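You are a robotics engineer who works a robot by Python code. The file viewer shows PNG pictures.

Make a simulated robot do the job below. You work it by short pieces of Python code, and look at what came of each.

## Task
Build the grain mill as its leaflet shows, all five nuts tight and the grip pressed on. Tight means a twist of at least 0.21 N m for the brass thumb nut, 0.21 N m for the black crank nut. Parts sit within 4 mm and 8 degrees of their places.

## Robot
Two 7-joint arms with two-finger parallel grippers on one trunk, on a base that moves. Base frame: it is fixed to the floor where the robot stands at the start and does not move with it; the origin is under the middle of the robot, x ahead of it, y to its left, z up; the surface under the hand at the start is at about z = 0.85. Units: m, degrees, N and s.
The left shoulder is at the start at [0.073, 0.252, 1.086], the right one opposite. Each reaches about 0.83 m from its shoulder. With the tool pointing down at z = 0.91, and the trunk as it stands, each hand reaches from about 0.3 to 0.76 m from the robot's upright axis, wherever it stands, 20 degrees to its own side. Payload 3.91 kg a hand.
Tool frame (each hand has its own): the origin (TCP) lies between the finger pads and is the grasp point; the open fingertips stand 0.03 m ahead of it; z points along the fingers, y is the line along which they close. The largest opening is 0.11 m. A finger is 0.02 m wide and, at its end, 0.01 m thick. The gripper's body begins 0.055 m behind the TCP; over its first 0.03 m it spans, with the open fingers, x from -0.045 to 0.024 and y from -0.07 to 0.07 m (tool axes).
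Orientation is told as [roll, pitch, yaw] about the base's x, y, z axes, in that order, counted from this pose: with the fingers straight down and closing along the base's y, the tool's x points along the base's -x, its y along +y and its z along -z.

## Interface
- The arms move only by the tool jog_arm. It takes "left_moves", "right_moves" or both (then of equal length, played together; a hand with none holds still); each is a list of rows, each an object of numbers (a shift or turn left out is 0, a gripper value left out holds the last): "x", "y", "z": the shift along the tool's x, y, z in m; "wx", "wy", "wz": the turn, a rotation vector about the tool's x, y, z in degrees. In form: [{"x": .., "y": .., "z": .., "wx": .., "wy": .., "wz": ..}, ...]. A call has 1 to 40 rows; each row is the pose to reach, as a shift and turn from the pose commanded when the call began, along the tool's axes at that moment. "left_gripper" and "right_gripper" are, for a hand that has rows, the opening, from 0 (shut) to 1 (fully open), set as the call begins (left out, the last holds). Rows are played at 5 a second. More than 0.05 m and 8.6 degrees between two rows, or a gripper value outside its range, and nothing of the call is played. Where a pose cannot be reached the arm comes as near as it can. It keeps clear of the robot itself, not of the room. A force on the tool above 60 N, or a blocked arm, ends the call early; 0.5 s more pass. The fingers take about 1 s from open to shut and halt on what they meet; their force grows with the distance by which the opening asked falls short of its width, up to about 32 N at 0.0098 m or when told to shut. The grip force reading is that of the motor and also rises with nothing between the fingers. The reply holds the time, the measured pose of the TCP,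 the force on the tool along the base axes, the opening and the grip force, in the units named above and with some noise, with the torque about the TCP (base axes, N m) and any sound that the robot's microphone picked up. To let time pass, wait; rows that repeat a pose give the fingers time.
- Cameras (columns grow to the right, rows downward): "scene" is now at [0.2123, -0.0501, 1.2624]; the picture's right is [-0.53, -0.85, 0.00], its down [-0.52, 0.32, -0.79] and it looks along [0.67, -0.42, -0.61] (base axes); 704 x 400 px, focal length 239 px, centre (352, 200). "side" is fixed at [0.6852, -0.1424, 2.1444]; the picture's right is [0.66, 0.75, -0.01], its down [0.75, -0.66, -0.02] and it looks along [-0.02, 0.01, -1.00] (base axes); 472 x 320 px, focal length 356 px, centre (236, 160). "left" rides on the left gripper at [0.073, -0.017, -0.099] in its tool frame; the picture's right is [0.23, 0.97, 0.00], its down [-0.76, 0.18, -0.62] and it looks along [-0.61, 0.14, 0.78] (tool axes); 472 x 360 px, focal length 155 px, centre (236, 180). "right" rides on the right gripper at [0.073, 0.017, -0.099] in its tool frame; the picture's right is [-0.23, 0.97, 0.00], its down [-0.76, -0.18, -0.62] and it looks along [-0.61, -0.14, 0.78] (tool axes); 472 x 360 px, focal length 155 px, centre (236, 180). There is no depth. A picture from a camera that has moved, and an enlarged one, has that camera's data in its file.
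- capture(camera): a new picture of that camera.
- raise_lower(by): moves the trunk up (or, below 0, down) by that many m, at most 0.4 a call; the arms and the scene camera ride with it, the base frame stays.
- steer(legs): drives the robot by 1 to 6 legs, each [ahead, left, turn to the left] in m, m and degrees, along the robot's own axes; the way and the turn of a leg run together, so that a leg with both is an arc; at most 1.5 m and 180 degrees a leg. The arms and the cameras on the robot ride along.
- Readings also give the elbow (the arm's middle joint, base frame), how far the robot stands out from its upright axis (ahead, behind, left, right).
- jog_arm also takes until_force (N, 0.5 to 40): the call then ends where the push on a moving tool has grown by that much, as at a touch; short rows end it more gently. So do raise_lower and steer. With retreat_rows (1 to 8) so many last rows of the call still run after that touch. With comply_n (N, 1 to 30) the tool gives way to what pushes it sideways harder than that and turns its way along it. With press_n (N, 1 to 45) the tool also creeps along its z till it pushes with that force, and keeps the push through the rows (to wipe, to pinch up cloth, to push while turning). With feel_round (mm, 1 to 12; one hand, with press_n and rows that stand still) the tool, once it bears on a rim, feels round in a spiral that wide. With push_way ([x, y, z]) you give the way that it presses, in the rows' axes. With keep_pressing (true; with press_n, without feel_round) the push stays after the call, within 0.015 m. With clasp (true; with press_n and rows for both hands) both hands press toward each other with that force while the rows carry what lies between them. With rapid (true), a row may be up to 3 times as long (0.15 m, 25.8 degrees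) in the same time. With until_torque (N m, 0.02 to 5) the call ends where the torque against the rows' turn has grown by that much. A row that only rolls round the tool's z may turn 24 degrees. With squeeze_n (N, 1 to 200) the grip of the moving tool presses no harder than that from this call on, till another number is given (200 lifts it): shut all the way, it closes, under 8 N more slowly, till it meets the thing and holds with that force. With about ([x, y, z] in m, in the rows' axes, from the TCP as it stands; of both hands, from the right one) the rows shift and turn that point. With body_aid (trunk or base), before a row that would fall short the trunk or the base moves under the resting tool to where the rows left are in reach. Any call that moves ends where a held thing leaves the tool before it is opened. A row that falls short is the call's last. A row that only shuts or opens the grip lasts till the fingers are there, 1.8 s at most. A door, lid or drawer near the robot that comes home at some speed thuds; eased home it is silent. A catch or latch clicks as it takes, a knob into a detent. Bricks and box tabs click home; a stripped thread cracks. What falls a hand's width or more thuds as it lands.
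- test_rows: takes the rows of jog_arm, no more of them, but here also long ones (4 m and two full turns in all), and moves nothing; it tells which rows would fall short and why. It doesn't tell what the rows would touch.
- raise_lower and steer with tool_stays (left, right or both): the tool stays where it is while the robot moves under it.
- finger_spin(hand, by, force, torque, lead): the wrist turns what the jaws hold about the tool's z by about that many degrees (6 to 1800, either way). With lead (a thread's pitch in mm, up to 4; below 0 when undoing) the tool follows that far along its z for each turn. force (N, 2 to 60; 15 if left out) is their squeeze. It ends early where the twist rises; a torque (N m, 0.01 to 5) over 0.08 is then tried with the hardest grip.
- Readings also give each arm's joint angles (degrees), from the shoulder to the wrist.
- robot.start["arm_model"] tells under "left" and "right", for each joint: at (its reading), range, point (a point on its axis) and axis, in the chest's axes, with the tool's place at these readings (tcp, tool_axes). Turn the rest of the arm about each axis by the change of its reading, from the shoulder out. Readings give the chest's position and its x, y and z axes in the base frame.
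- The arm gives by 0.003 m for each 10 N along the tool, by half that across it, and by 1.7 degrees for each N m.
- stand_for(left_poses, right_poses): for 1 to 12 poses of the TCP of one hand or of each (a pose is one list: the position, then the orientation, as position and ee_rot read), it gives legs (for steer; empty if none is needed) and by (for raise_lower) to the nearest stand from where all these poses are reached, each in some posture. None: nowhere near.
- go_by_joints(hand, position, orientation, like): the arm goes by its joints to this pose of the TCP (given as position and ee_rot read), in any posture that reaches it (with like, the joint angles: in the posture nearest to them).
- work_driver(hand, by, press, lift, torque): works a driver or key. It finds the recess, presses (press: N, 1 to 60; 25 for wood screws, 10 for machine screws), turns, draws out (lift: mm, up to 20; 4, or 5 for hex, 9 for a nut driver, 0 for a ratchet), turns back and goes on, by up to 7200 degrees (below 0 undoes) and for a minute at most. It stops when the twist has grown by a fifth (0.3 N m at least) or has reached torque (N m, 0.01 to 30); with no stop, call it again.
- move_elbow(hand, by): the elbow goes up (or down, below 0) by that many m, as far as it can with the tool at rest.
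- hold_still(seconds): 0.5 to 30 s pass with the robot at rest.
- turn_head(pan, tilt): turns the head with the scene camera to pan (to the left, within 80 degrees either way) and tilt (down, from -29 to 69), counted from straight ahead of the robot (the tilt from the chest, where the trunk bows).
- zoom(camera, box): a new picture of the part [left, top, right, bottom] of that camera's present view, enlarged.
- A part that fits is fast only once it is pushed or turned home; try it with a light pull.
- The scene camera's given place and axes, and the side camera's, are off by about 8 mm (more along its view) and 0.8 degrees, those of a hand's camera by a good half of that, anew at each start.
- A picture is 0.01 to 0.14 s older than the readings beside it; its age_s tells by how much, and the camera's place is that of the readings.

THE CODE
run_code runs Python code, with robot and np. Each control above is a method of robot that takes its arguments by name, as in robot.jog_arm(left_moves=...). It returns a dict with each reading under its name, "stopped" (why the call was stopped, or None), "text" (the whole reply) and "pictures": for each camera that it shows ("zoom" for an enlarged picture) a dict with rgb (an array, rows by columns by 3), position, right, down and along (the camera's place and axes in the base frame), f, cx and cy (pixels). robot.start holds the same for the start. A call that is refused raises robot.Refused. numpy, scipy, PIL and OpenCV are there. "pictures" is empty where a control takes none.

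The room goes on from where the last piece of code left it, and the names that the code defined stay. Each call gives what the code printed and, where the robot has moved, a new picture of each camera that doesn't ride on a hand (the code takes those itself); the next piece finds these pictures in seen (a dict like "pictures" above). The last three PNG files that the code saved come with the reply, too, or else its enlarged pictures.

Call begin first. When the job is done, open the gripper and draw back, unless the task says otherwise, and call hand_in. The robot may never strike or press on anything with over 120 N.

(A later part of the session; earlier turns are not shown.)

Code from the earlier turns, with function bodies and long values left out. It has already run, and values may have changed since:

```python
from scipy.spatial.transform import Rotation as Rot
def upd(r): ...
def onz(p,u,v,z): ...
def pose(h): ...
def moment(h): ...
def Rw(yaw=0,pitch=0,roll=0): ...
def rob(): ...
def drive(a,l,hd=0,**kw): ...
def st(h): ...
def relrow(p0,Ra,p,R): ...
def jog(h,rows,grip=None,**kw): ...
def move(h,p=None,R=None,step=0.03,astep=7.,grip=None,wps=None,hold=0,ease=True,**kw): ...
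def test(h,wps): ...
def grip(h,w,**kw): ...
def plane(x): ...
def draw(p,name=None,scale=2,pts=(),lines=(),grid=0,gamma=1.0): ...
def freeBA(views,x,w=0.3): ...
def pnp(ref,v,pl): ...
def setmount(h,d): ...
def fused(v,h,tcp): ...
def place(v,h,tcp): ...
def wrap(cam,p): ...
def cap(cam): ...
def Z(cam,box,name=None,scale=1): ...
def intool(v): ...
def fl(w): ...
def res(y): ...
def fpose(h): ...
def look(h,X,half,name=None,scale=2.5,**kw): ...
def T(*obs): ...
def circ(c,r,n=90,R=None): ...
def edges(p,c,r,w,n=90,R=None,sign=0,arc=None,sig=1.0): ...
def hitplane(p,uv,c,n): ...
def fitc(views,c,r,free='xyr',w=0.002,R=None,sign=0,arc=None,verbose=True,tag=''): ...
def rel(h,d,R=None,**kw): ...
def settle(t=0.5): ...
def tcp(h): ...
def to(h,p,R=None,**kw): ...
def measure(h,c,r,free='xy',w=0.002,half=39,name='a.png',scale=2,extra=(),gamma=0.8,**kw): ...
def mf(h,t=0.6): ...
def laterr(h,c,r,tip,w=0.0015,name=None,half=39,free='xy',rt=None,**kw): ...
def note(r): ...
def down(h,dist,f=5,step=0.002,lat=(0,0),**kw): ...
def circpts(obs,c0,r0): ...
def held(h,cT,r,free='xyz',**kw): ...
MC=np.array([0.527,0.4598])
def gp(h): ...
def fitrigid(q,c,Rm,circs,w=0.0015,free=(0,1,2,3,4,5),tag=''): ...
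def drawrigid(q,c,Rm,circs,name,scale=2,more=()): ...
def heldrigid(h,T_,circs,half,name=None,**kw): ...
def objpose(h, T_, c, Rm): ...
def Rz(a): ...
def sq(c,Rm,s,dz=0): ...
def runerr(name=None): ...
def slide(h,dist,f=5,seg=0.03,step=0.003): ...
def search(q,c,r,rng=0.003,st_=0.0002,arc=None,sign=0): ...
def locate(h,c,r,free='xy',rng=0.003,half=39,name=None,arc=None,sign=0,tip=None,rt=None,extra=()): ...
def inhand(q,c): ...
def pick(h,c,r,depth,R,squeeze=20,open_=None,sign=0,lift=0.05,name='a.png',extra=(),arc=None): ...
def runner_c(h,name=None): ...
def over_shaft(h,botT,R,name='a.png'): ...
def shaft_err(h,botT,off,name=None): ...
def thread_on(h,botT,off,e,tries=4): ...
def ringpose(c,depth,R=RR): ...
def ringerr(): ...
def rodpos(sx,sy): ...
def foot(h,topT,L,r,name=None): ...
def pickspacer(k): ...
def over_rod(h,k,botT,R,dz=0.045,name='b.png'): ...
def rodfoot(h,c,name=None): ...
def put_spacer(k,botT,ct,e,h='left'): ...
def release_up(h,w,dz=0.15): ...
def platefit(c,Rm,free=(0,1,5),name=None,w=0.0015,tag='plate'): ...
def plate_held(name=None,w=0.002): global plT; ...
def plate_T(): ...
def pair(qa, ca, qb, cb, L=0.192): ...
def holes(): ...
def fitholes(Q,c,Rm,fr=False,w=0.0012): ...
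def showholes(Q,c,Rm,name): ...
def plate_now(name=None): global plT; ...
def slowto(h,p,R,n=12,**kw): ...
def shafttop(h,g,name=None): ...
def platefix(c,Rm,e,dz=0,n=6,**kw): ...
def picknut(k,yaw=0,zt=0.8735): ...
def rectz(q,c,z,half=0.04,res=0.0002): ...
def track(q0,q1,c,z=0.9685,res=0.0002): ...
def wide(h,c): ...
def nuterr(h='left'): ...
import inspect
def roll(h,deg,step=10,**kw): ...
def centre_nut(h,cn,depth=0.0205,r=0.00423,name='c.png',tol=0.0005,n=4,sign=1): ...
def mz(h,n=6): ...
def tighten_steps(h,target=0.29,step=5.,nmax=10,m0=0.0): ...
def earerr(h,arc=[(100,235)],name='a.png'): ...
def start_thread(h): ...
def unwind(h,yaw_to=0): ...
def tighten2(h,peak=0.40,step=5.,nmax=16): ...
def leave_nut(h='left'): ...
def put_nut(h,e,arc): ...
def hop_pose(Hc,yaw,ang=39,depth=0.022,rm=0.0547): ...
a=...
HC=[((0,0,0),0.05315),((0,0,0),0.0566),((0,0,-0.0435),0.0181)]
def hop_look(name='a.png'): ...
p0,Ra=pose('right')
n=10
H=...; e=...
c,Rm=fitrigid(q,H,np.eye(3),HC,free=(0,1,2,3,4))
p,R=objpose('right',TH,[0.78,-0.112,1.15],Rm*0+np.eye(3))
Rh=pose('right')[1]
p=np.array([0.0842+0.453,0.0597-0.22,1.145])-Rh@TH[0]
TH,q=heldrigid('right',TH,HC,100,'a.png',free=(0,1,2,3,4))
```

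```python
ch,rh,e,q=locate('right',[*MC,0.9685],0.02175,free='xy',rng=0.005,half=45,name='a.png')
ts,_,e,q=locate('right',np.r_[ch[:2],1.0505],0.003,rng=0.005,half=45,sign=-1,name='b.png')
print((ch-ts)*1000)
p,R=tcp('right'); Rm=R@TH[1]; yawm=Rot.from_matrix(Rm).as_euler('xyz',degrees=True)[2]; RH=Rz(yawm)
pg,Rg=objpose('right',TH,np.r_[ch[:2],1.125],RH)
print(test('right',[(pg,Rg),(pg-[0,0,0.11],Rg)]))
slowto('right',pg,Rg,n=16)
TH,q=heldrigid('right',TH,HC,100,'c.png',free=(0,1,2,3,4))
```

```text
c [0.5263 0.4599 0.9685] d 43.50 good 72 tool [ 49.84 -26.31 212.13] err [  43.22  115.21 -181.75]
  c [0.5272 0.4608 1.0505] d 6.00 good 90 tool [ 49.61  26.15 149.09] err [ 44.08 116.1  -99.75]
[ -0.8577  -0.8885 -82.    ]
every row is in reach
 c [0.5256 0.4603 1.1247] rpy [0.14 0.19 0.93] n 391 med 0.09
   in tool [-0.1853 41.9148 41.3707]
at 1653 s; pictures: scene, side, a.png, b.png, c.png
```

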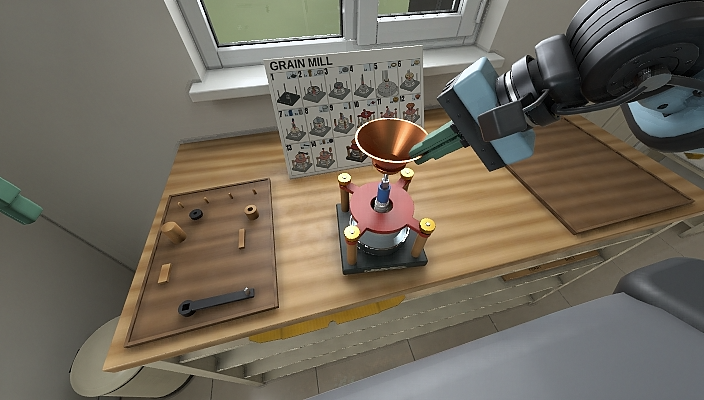

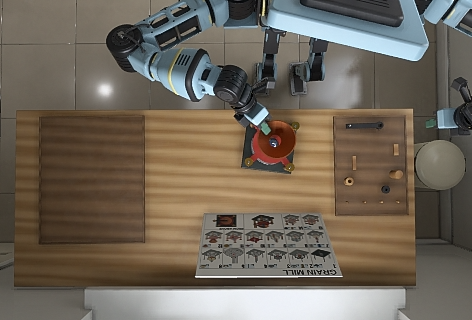

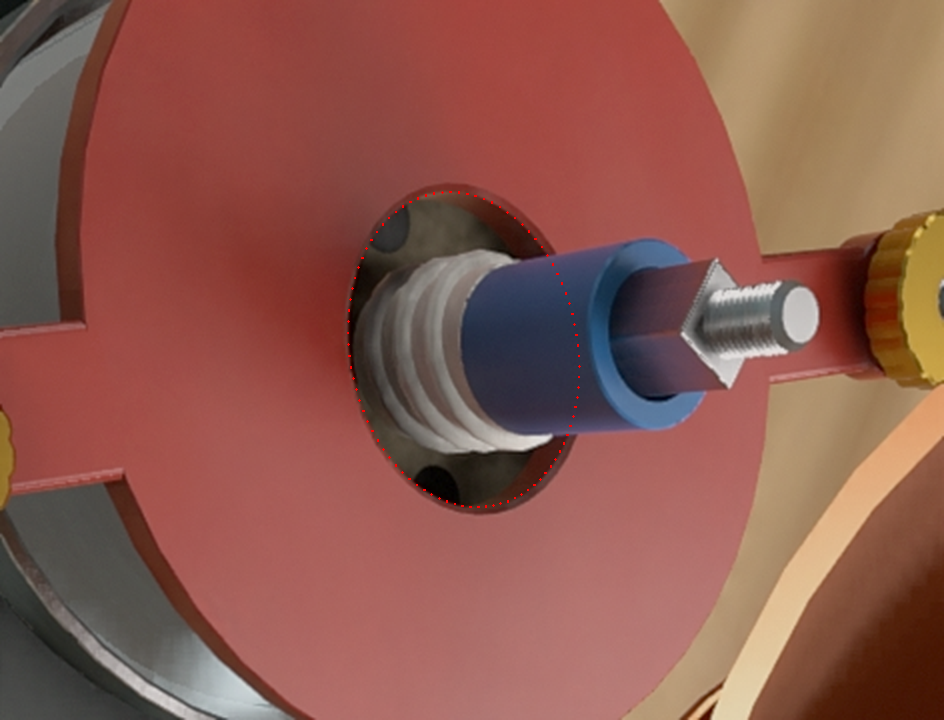

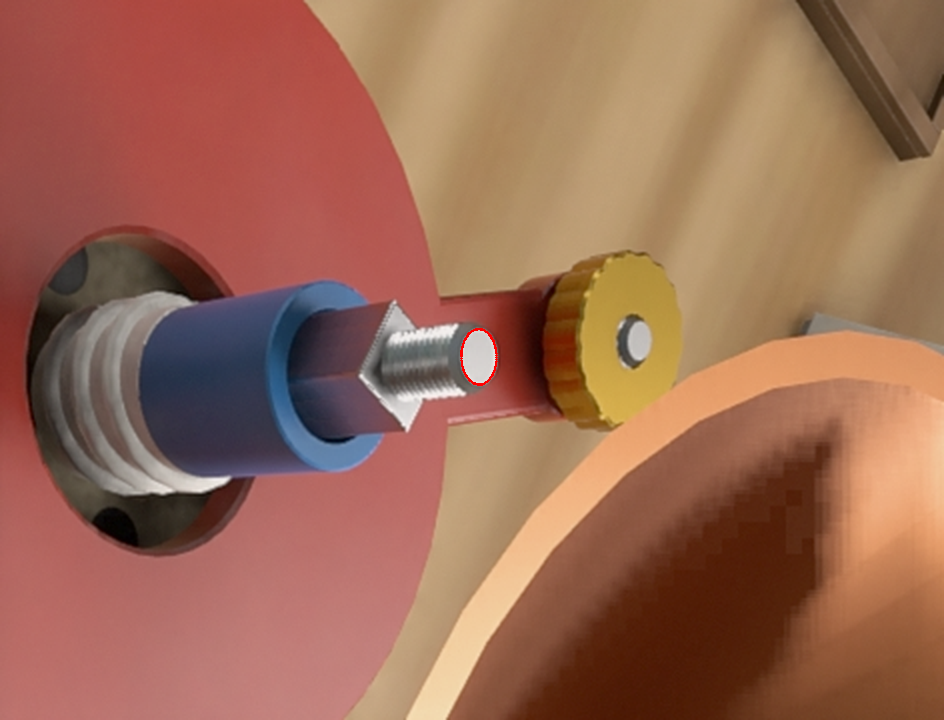

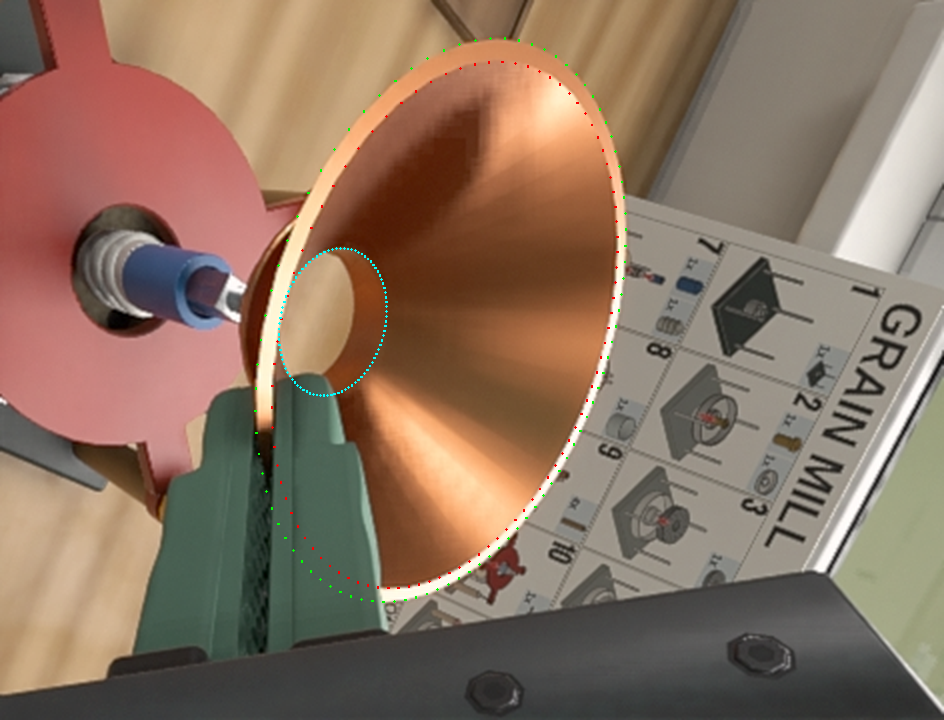

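```python
r,p,F=down('right',0.05,3,step=0.004)
r,p,F=down('right',0.04,3,step=0.004)
def hop_err(name='a.png'):
    global TH
    TH,q=heldrigid('right',TH,HC,100,None,free=(0,1,2,3,4))
    p,R=q['tcp']; bot=p+R@(TH[0]+TH[1]@np.array([0,0,-0.0546]))
    q2=look('right',[*MC,0.9685],110)
    cp,rp=fitc(q2,np.r_[ch[:2],0.9685],0.064,'xy',w=0.002,arc=[(60,130),(150,205)],tag='plate')
    if name: draw(q2,name,2,lines=[circ(cp,rp),circ(cp,0.02175),circ(bot,0.021)])
    t,_,_,q3=locate('right',ts,0.003,rng=0.004,half=45,sign=-1,name='b.png')
    print('bot',bot,'plate-bot',(cp-bot)*1000,'shaft-bot',(t-bot)*1000); return cp-bot,t-bot
e1,e2=hop_err()
look('scene',[*MC,0.99],55,'c.png',1.5)
```

```text
down: stopped False tcp [0.4855 0.4187 1.0797] F [ 0.   0.1 -0.9] M [-0.05  0.05  0.01]
   down: stopped False tcp [0.4859 0.4176 1.041 ] F [-0.3 -0.1 -1. ] M [-0.    0.05  0.01]
 c [0.5271 0.4597 1.0356] rpy [0.03 0.06 0.92] n 389 med 0.09
   in tool [-0.3272 42.0054 41.6747]
plate c [0.5268 0.4602 0.9685] d 128.00 n 27 in 0.70 med 0.12
  c [0.5276 0.461  1.0505] d 6.00 good 46 tool [ 0.34 52.53 31.03] err [41.79 43.43  9.5 ]
bot [0.5271 0.4597 0.981 ] plate-bot [ -0.3268   0.5263 -12.4852] shaft-bot [ 0.5603  1.3618 69.5148]
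at 1660 s; pictures: scene, side, a.png, b.png, c.png
```

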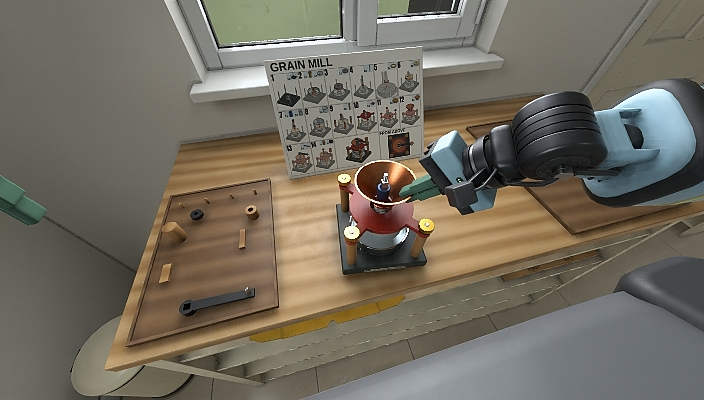

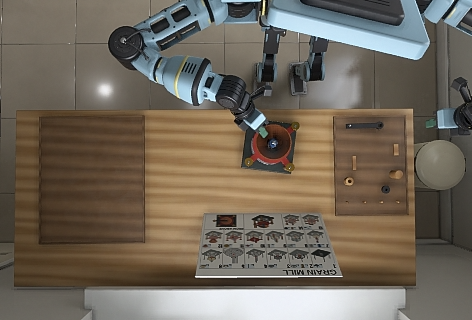

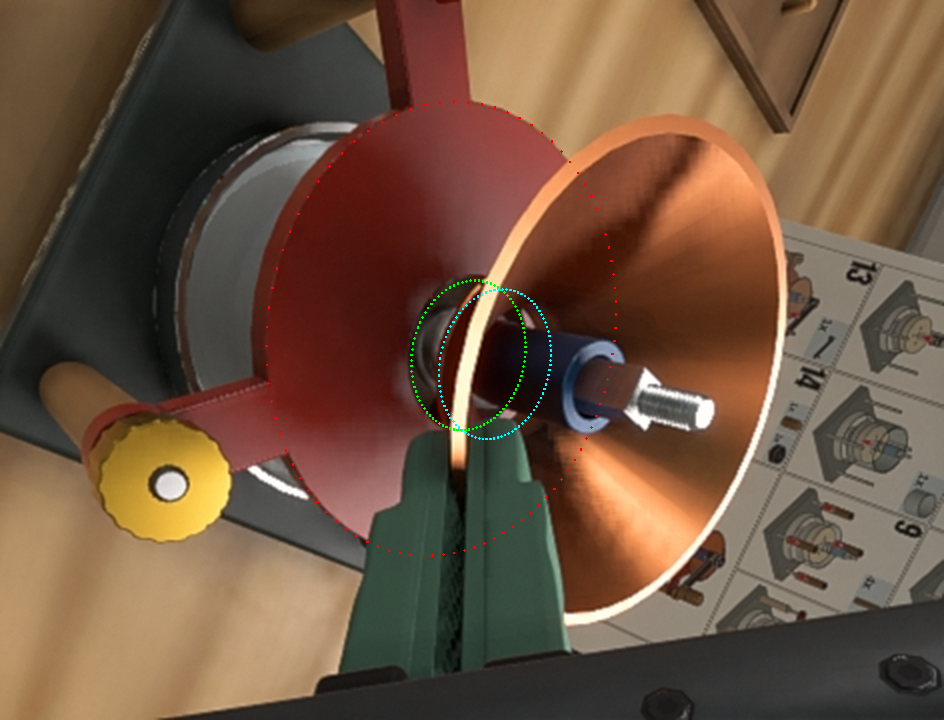

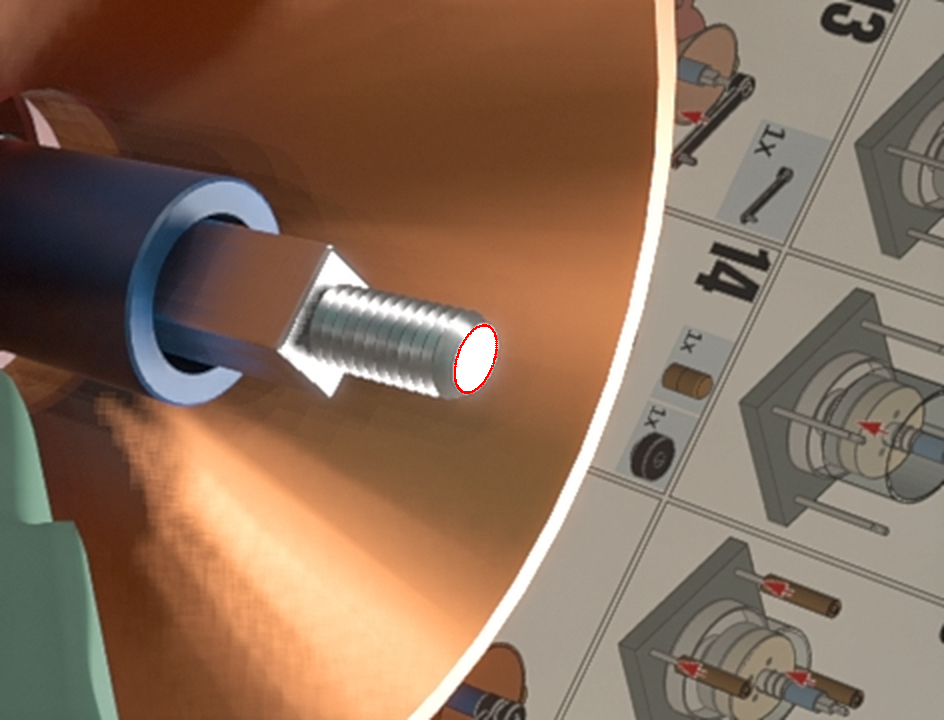

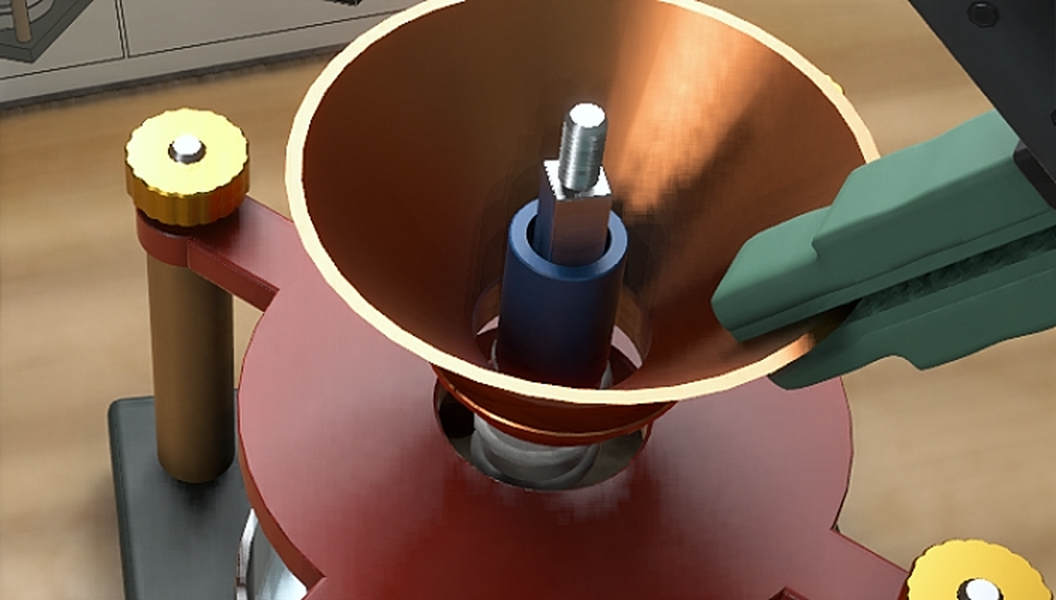

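```python
r,p,F=down('right',0.026,3,step=0.001,lat=e1[:2]*1.5)
e1,e2=hop_err()
look('scene',[*MC,0.99],55,'c.png',1.5)
```

```text
>> stopped in row 16 (right hand): force
   down: stopped True tcp [0.4851 0.4177 1.0265] F [ 0.6  0.2 -1.6] M [-0.03  0.02 -0.05]
 c [0.5266 0.4597 1.0213] rpy [ 0.24 -0.25  0.79] n 376 med 0.09
   in tool [-0.3758 42.0262 41.7094]
plate c [0.5263 0.4598 0.9685] d 128.00 n 26 in 0.88 med 0.08
  c [0.5274 0.4606 1.0505] d 6.00 good 63 tool [-0.19 61.64 20.02] err [42.23 42.88 24.05]
bot [0.5268 0.4599 0.9667] plate-bot [-0.4689 -0.086   1.8187] shaft-bot [ 0.5342  0.6913 83.8187]
at 1664 s; pictures: scene, side, a.png, b.png, c.png
```

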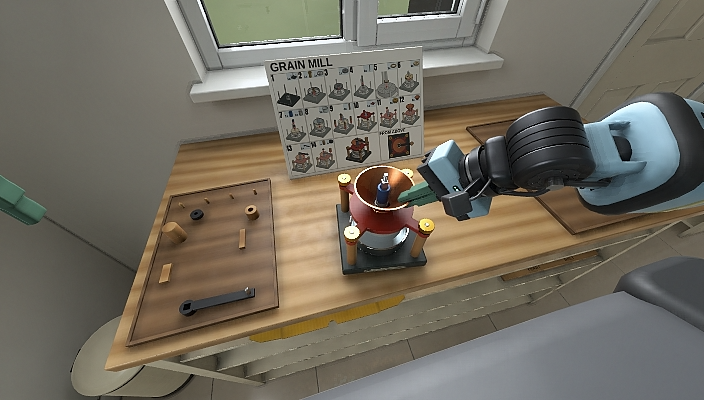

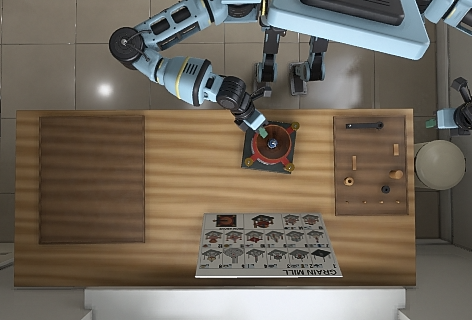

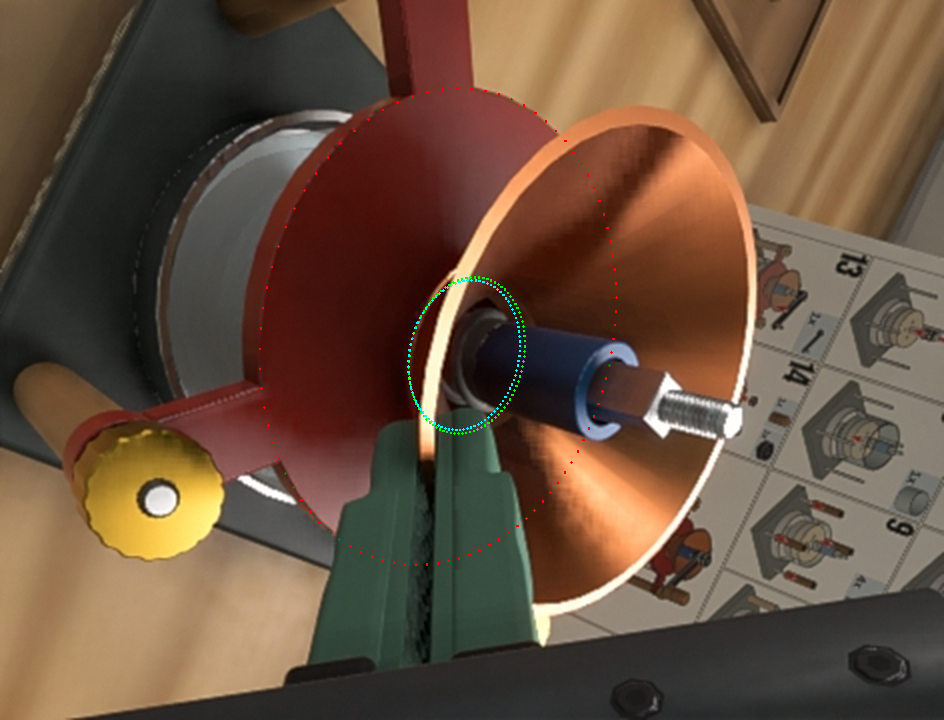

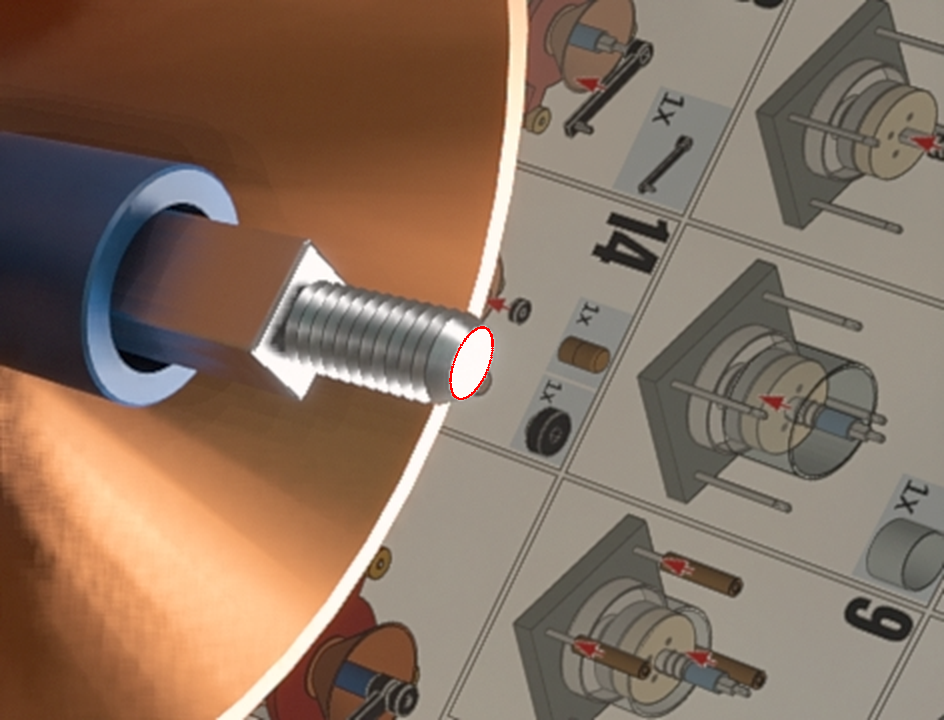

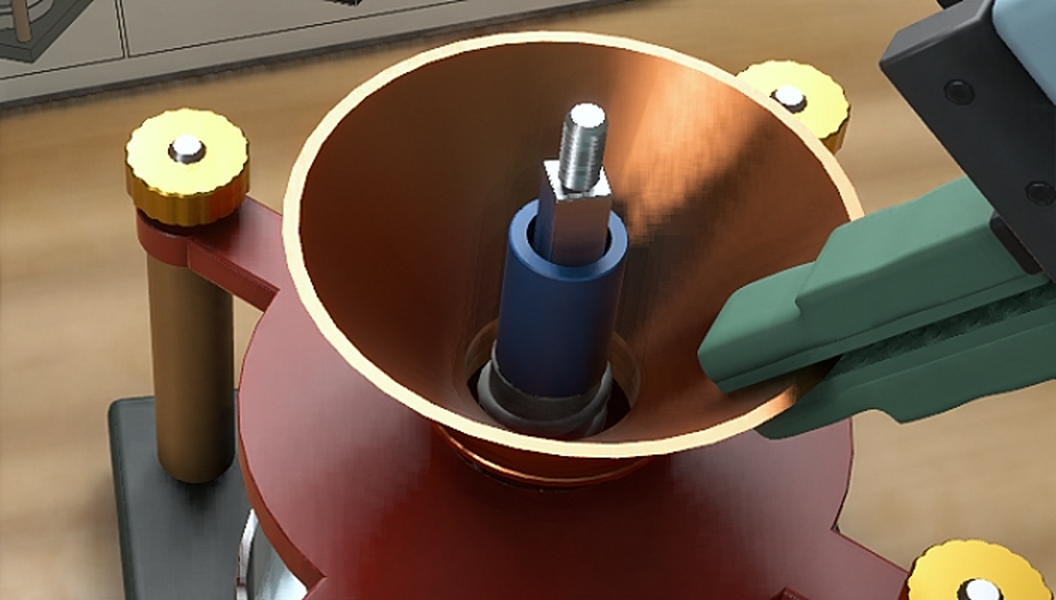

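```python
print(mf('right',1),moment('right'))
r,p,F=down('right',0.003,3,step=0.0005,lat=(-0.0012,-0.0002))
if not r['stopped']: r,p,F=down('right',0.008,3,step=0.001)
e1,e2=hop_err()
look('scene',[*MC,0.975],30,'c.png',1.5,gamma=0.7)
```

```text
[ 0.6279  0.269  -1.15  ] [-0.0075 -0.0066 -0.01  ]
  >> stopped in row 6 (right hand): force
   down: stopped True tcp [0.4861 0.4183 1.0253] F [ 3.   1.3 -2.5] M [ 0.02 -0.16 -0.1 ]
 c [0.5274 0.4604 1.02  ] rpy [ 0.03 -0.37  1.05] n 385 med 0.09
   in tool [-0.4797 42.1039 41.7046]
plate c [0.5274 0.4605 0.9685] d 128.00 n 25 in 0.84 med 0.11
  c [0.529  0.4612 1.0505] d 6.00 good 61 tool [-1.02 62.84 19.27] err [42.92 42.93 25.19]
bot [0.5278 0.4604 0.9654] plate-bot [-0.3895  0.0996  3.1023] shaft-bot [ 1.1884  0.813  85.1023]
at 1668 s; pictures: scene, side, a.png, b.png, c.png
```

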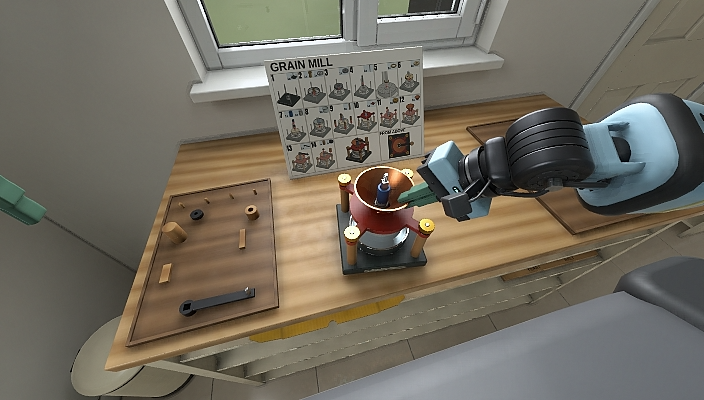

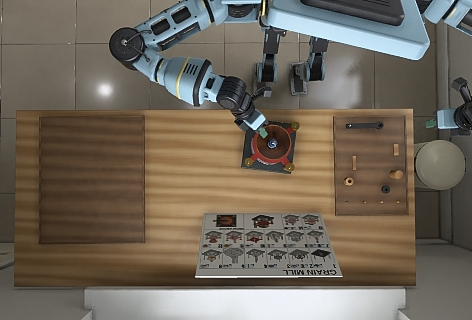

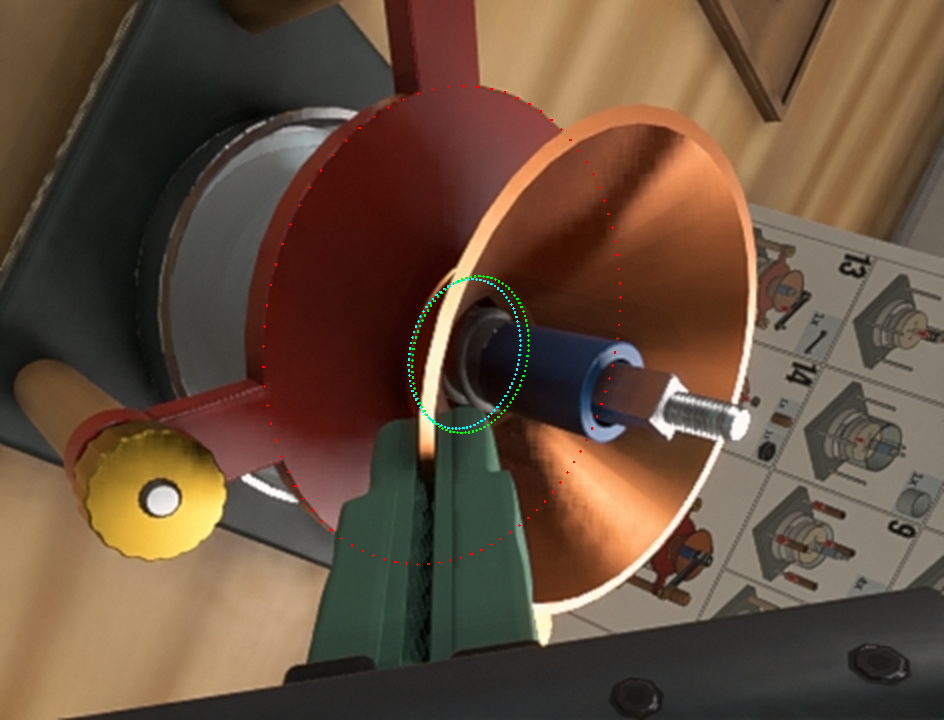

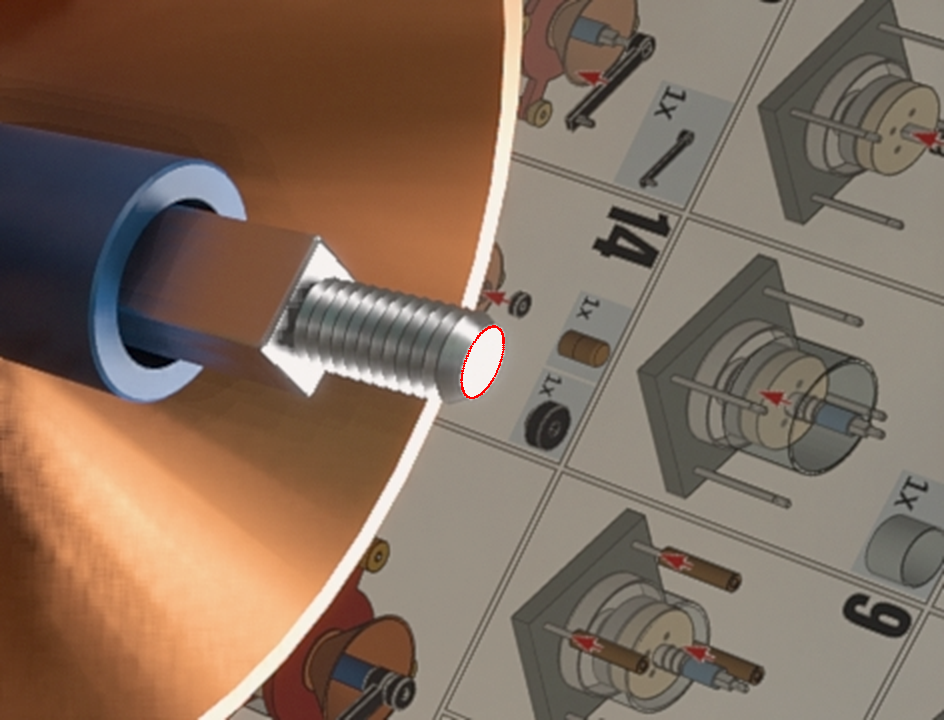

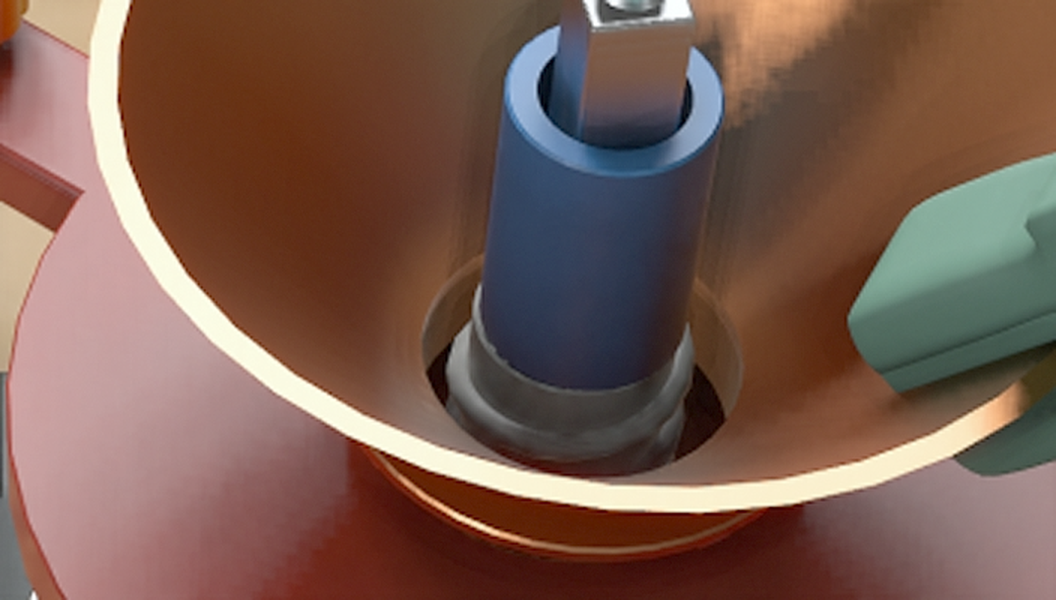

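```python
r,p,F=down('right',0.002,4,step=0.0005,lat=(0.0006,0.0002))
r,p,F=down('right',0.008,4,step=0.0008)
e1,e2=hop_err(None)
look('scene',[*MC,0.975],30,'c.png',1.5,gamma=0.7)
```

```text
down: stopped False tcp [0.4859 0.4184 1.0219] F [ 0.2  0.5 -0.9] M [-0.03  0.03  0.04]
  >> stopped in row 9 (right hand): force
   down: stopped True tcp [0.4853 0.4189 1.0195] F [2.7 0.  0.3] M [-0.02 -0.16 -0.05]
 c [0.5267 0.4608 1.0145] rpy [ 0.11 -0.5   0.8 ] n 384 med 0.09
   in tool [-0.3976 42.098  41.5557]
plate c [0.5272 0.4613 0.9685] d 128.00 n 27 in 0.89 med 0.07
  c [0.5301 0.462  1.0505] d 6.00 good 39 tool [-2.03 67.56 15.93] err [44.79 43.07 31.01]
bot [0.5272 0.4609 0.9599] plate-bot [0.036  0.3589 8.5875] shaft-bot [ 2.8635  1.0467 90.5875]
at 1672 s; pictures: scene, side, b.png, c.png
```

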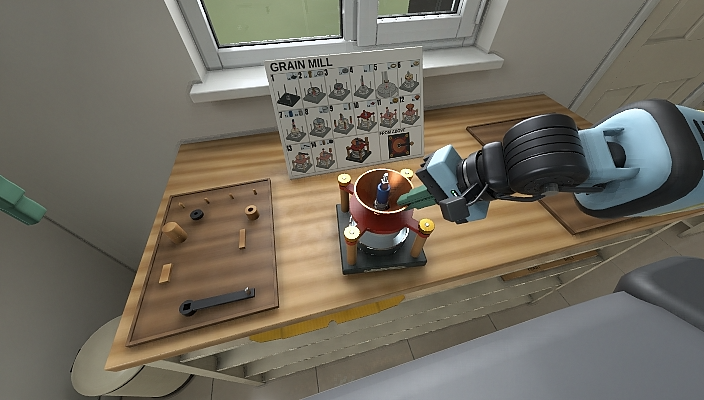

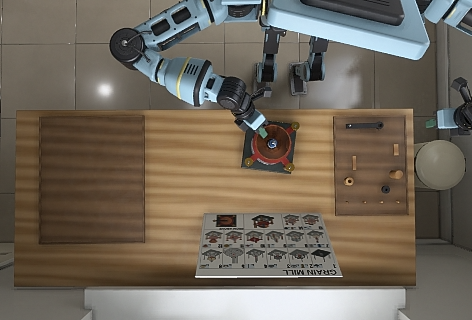

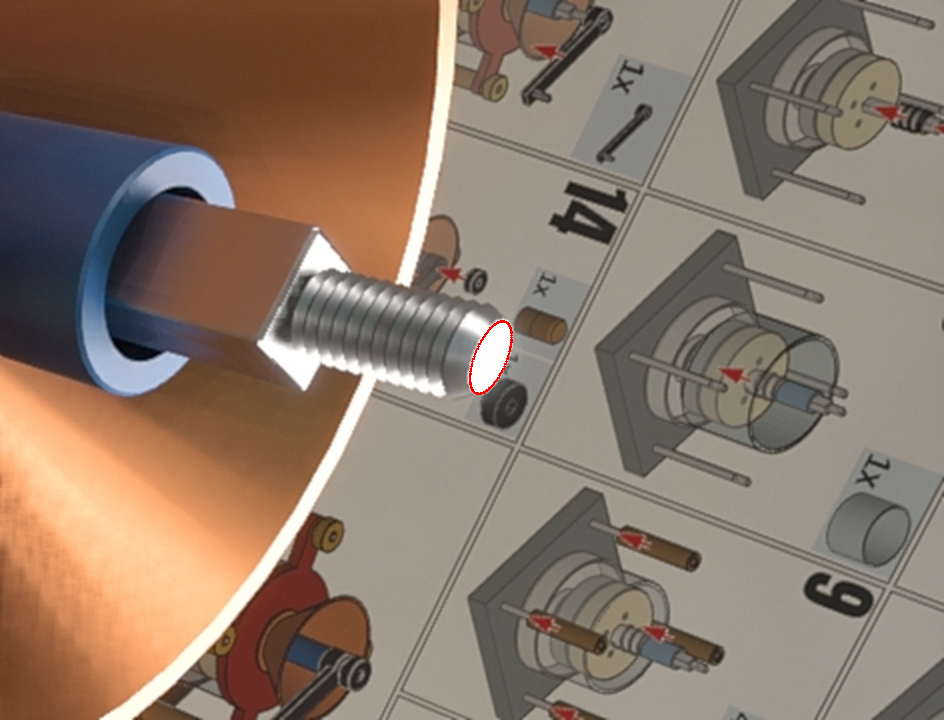

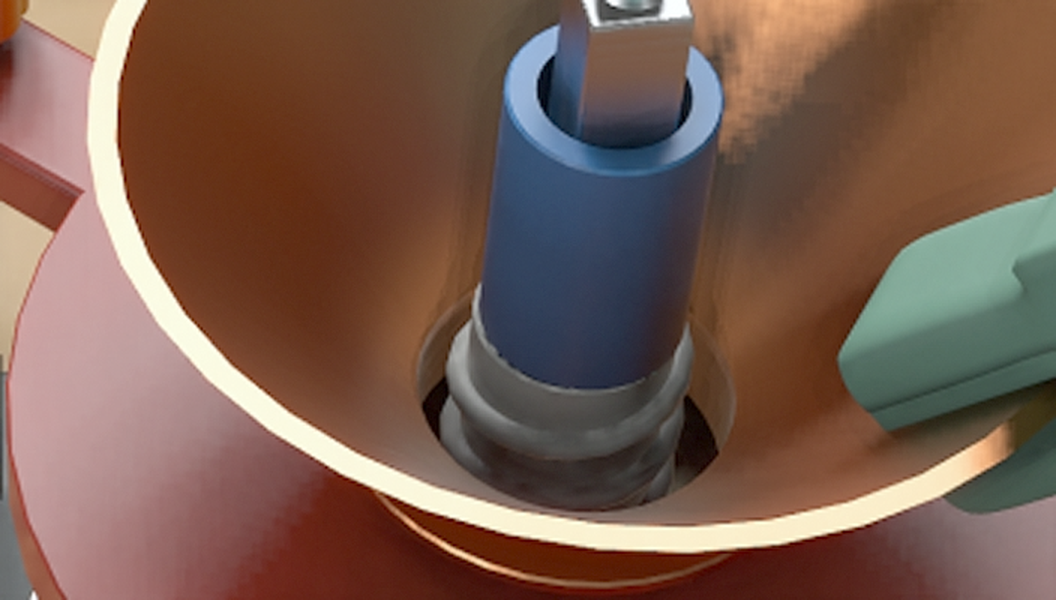

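```python
grip('right',0.018); settle()
p,R=pose('right'); rel('right',-R[:,2]*0.04,step=0.008); settle()
q=look('right',[*MC,1.0],100); c,Rm=fitrigid(q,np.r_[ch[:2],1.014],np.eye(3),HC,free=(0,1,2,3,4)); drawrigid(q,c,Rm,HC,'a.png')
cp,rp=fitc(q,np.r_[ch[:2],0.9685],0.064,'xy',w=0.002,arc=[(90,130),(150,205)],tag='plate')
HOP=c.copy()
rel('right',[-0.01,-0.03,0.07])
move('right',[0.49,0.26,1.17],Rw(0))
look('scene',[*MC,0.98],70,'c.png',1.5,gamma=0.8)
```

```text
c [0.528  0.4591 1.0133] rpy [-0.24 -0.17  0.  ] n 385 med 0.08
plate c [0.5279 0.4588 0.9685] d 128.00 n 22 in 0.86 med 0.07
at 1680 s; pictures: scene, side, a.png, c.png
```

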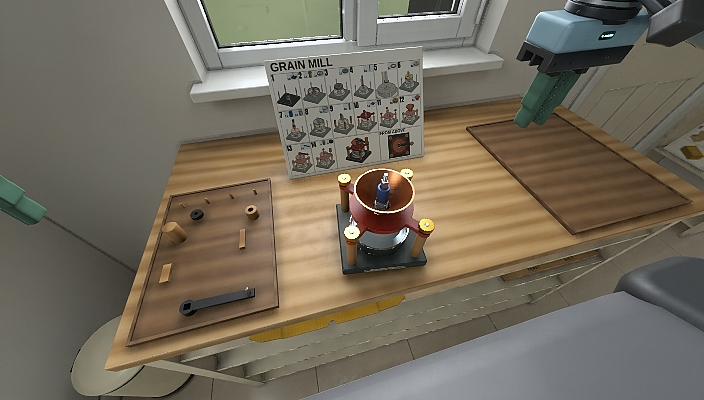

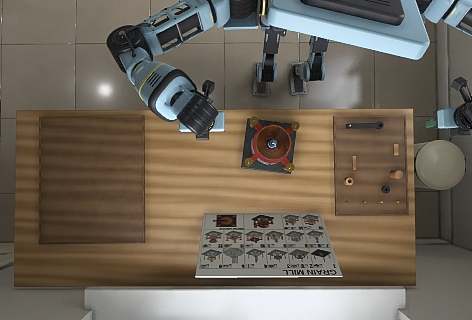

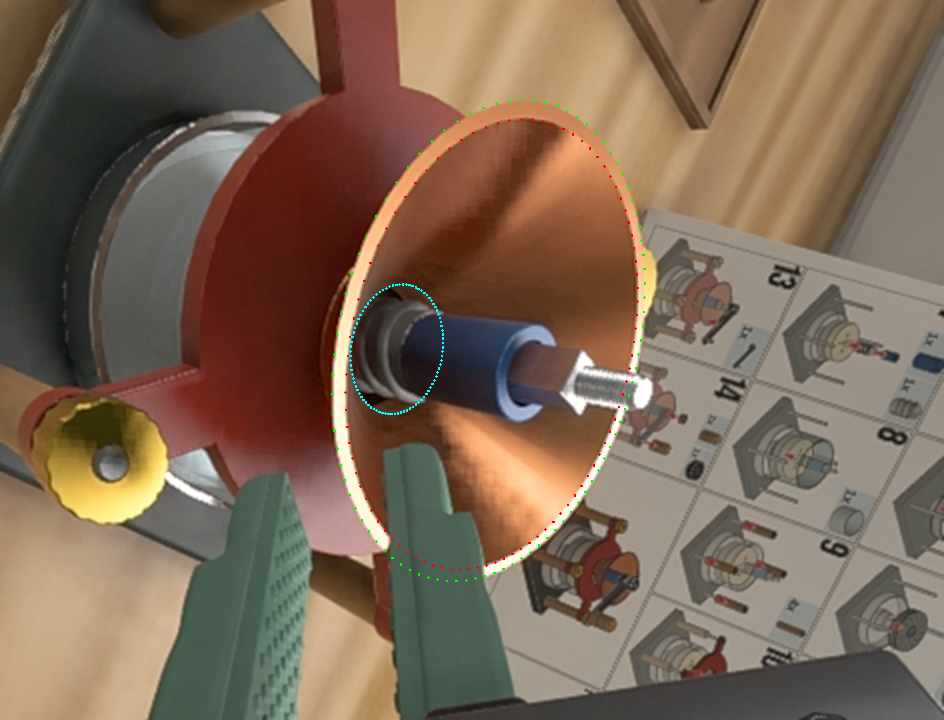

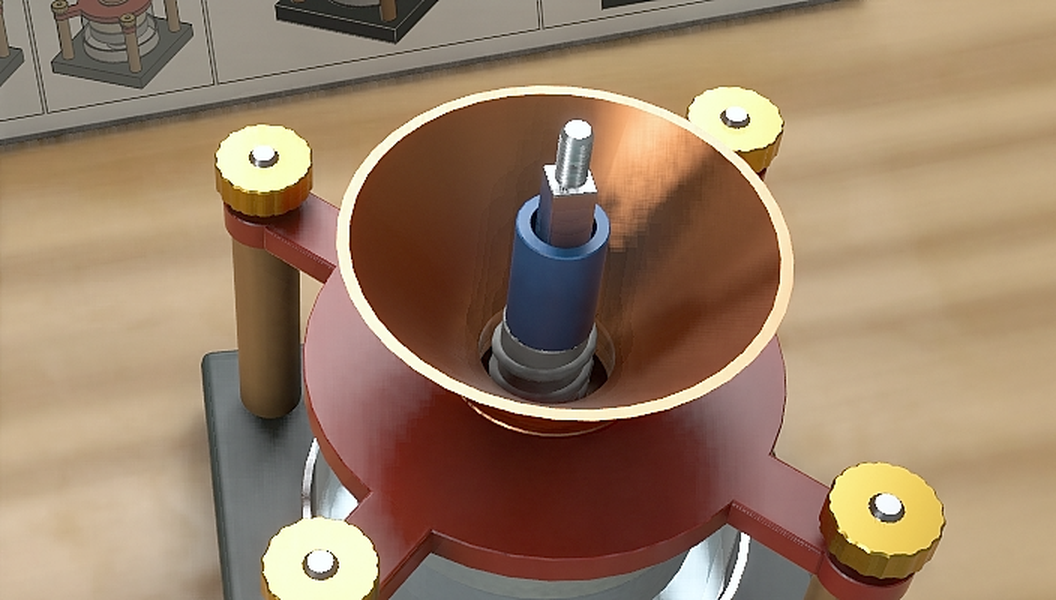

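```python
K=np.array([0.4555,0.80,0.875])
move('left',[0.50,0.80,1.03],Rw(0),grip=0.04/0.11)
move('left',[0.50,0.80,0.96],Rw(0)); settle()
k1=look('left',K,90,'a.png',2,gamma=0.6)
move('left',[0.47,0.80,0.97],Rw(-60),astep=8); settle()
k2=look('left',K,90,'b.png',2,gamma=0.6)
upd(robot.turn_head(pan=20,tilt=55))
look('scene',K,55,'c.png',1.8,gamma=0.7)
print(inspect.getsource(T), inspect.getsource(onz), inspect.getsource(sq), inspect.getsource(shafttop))
```

```text
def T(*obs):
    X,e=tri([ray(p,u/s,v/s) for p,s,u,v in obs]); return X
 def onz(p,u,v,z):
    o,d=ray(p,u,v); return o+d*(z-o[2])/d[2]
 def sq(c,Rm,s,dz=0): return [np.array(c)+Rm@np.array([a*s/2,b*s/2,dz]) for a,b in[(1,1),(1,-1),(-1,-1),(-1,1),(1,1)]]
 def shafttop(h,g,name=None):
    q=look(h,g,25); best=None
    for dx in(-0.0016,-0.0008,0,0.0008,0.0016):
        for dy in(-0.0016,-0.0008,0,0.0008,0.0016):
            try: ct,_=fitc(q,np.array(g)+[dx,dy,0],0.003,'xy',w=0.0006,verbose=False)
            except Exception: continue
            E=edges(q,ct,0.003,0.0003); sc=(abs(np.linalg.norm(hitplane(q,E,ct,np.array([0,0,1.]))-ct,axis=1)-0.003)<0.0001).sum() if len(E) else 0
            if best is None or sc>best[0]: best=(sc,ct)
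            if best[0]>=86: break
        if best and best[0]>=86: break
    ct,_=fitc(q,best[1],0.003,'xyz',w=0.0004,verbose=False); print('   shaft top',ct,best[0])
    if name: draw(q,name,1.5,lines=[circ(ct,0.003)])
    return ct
at 1688 s; pictures: scene, side, a.png, b.png, c.png
```

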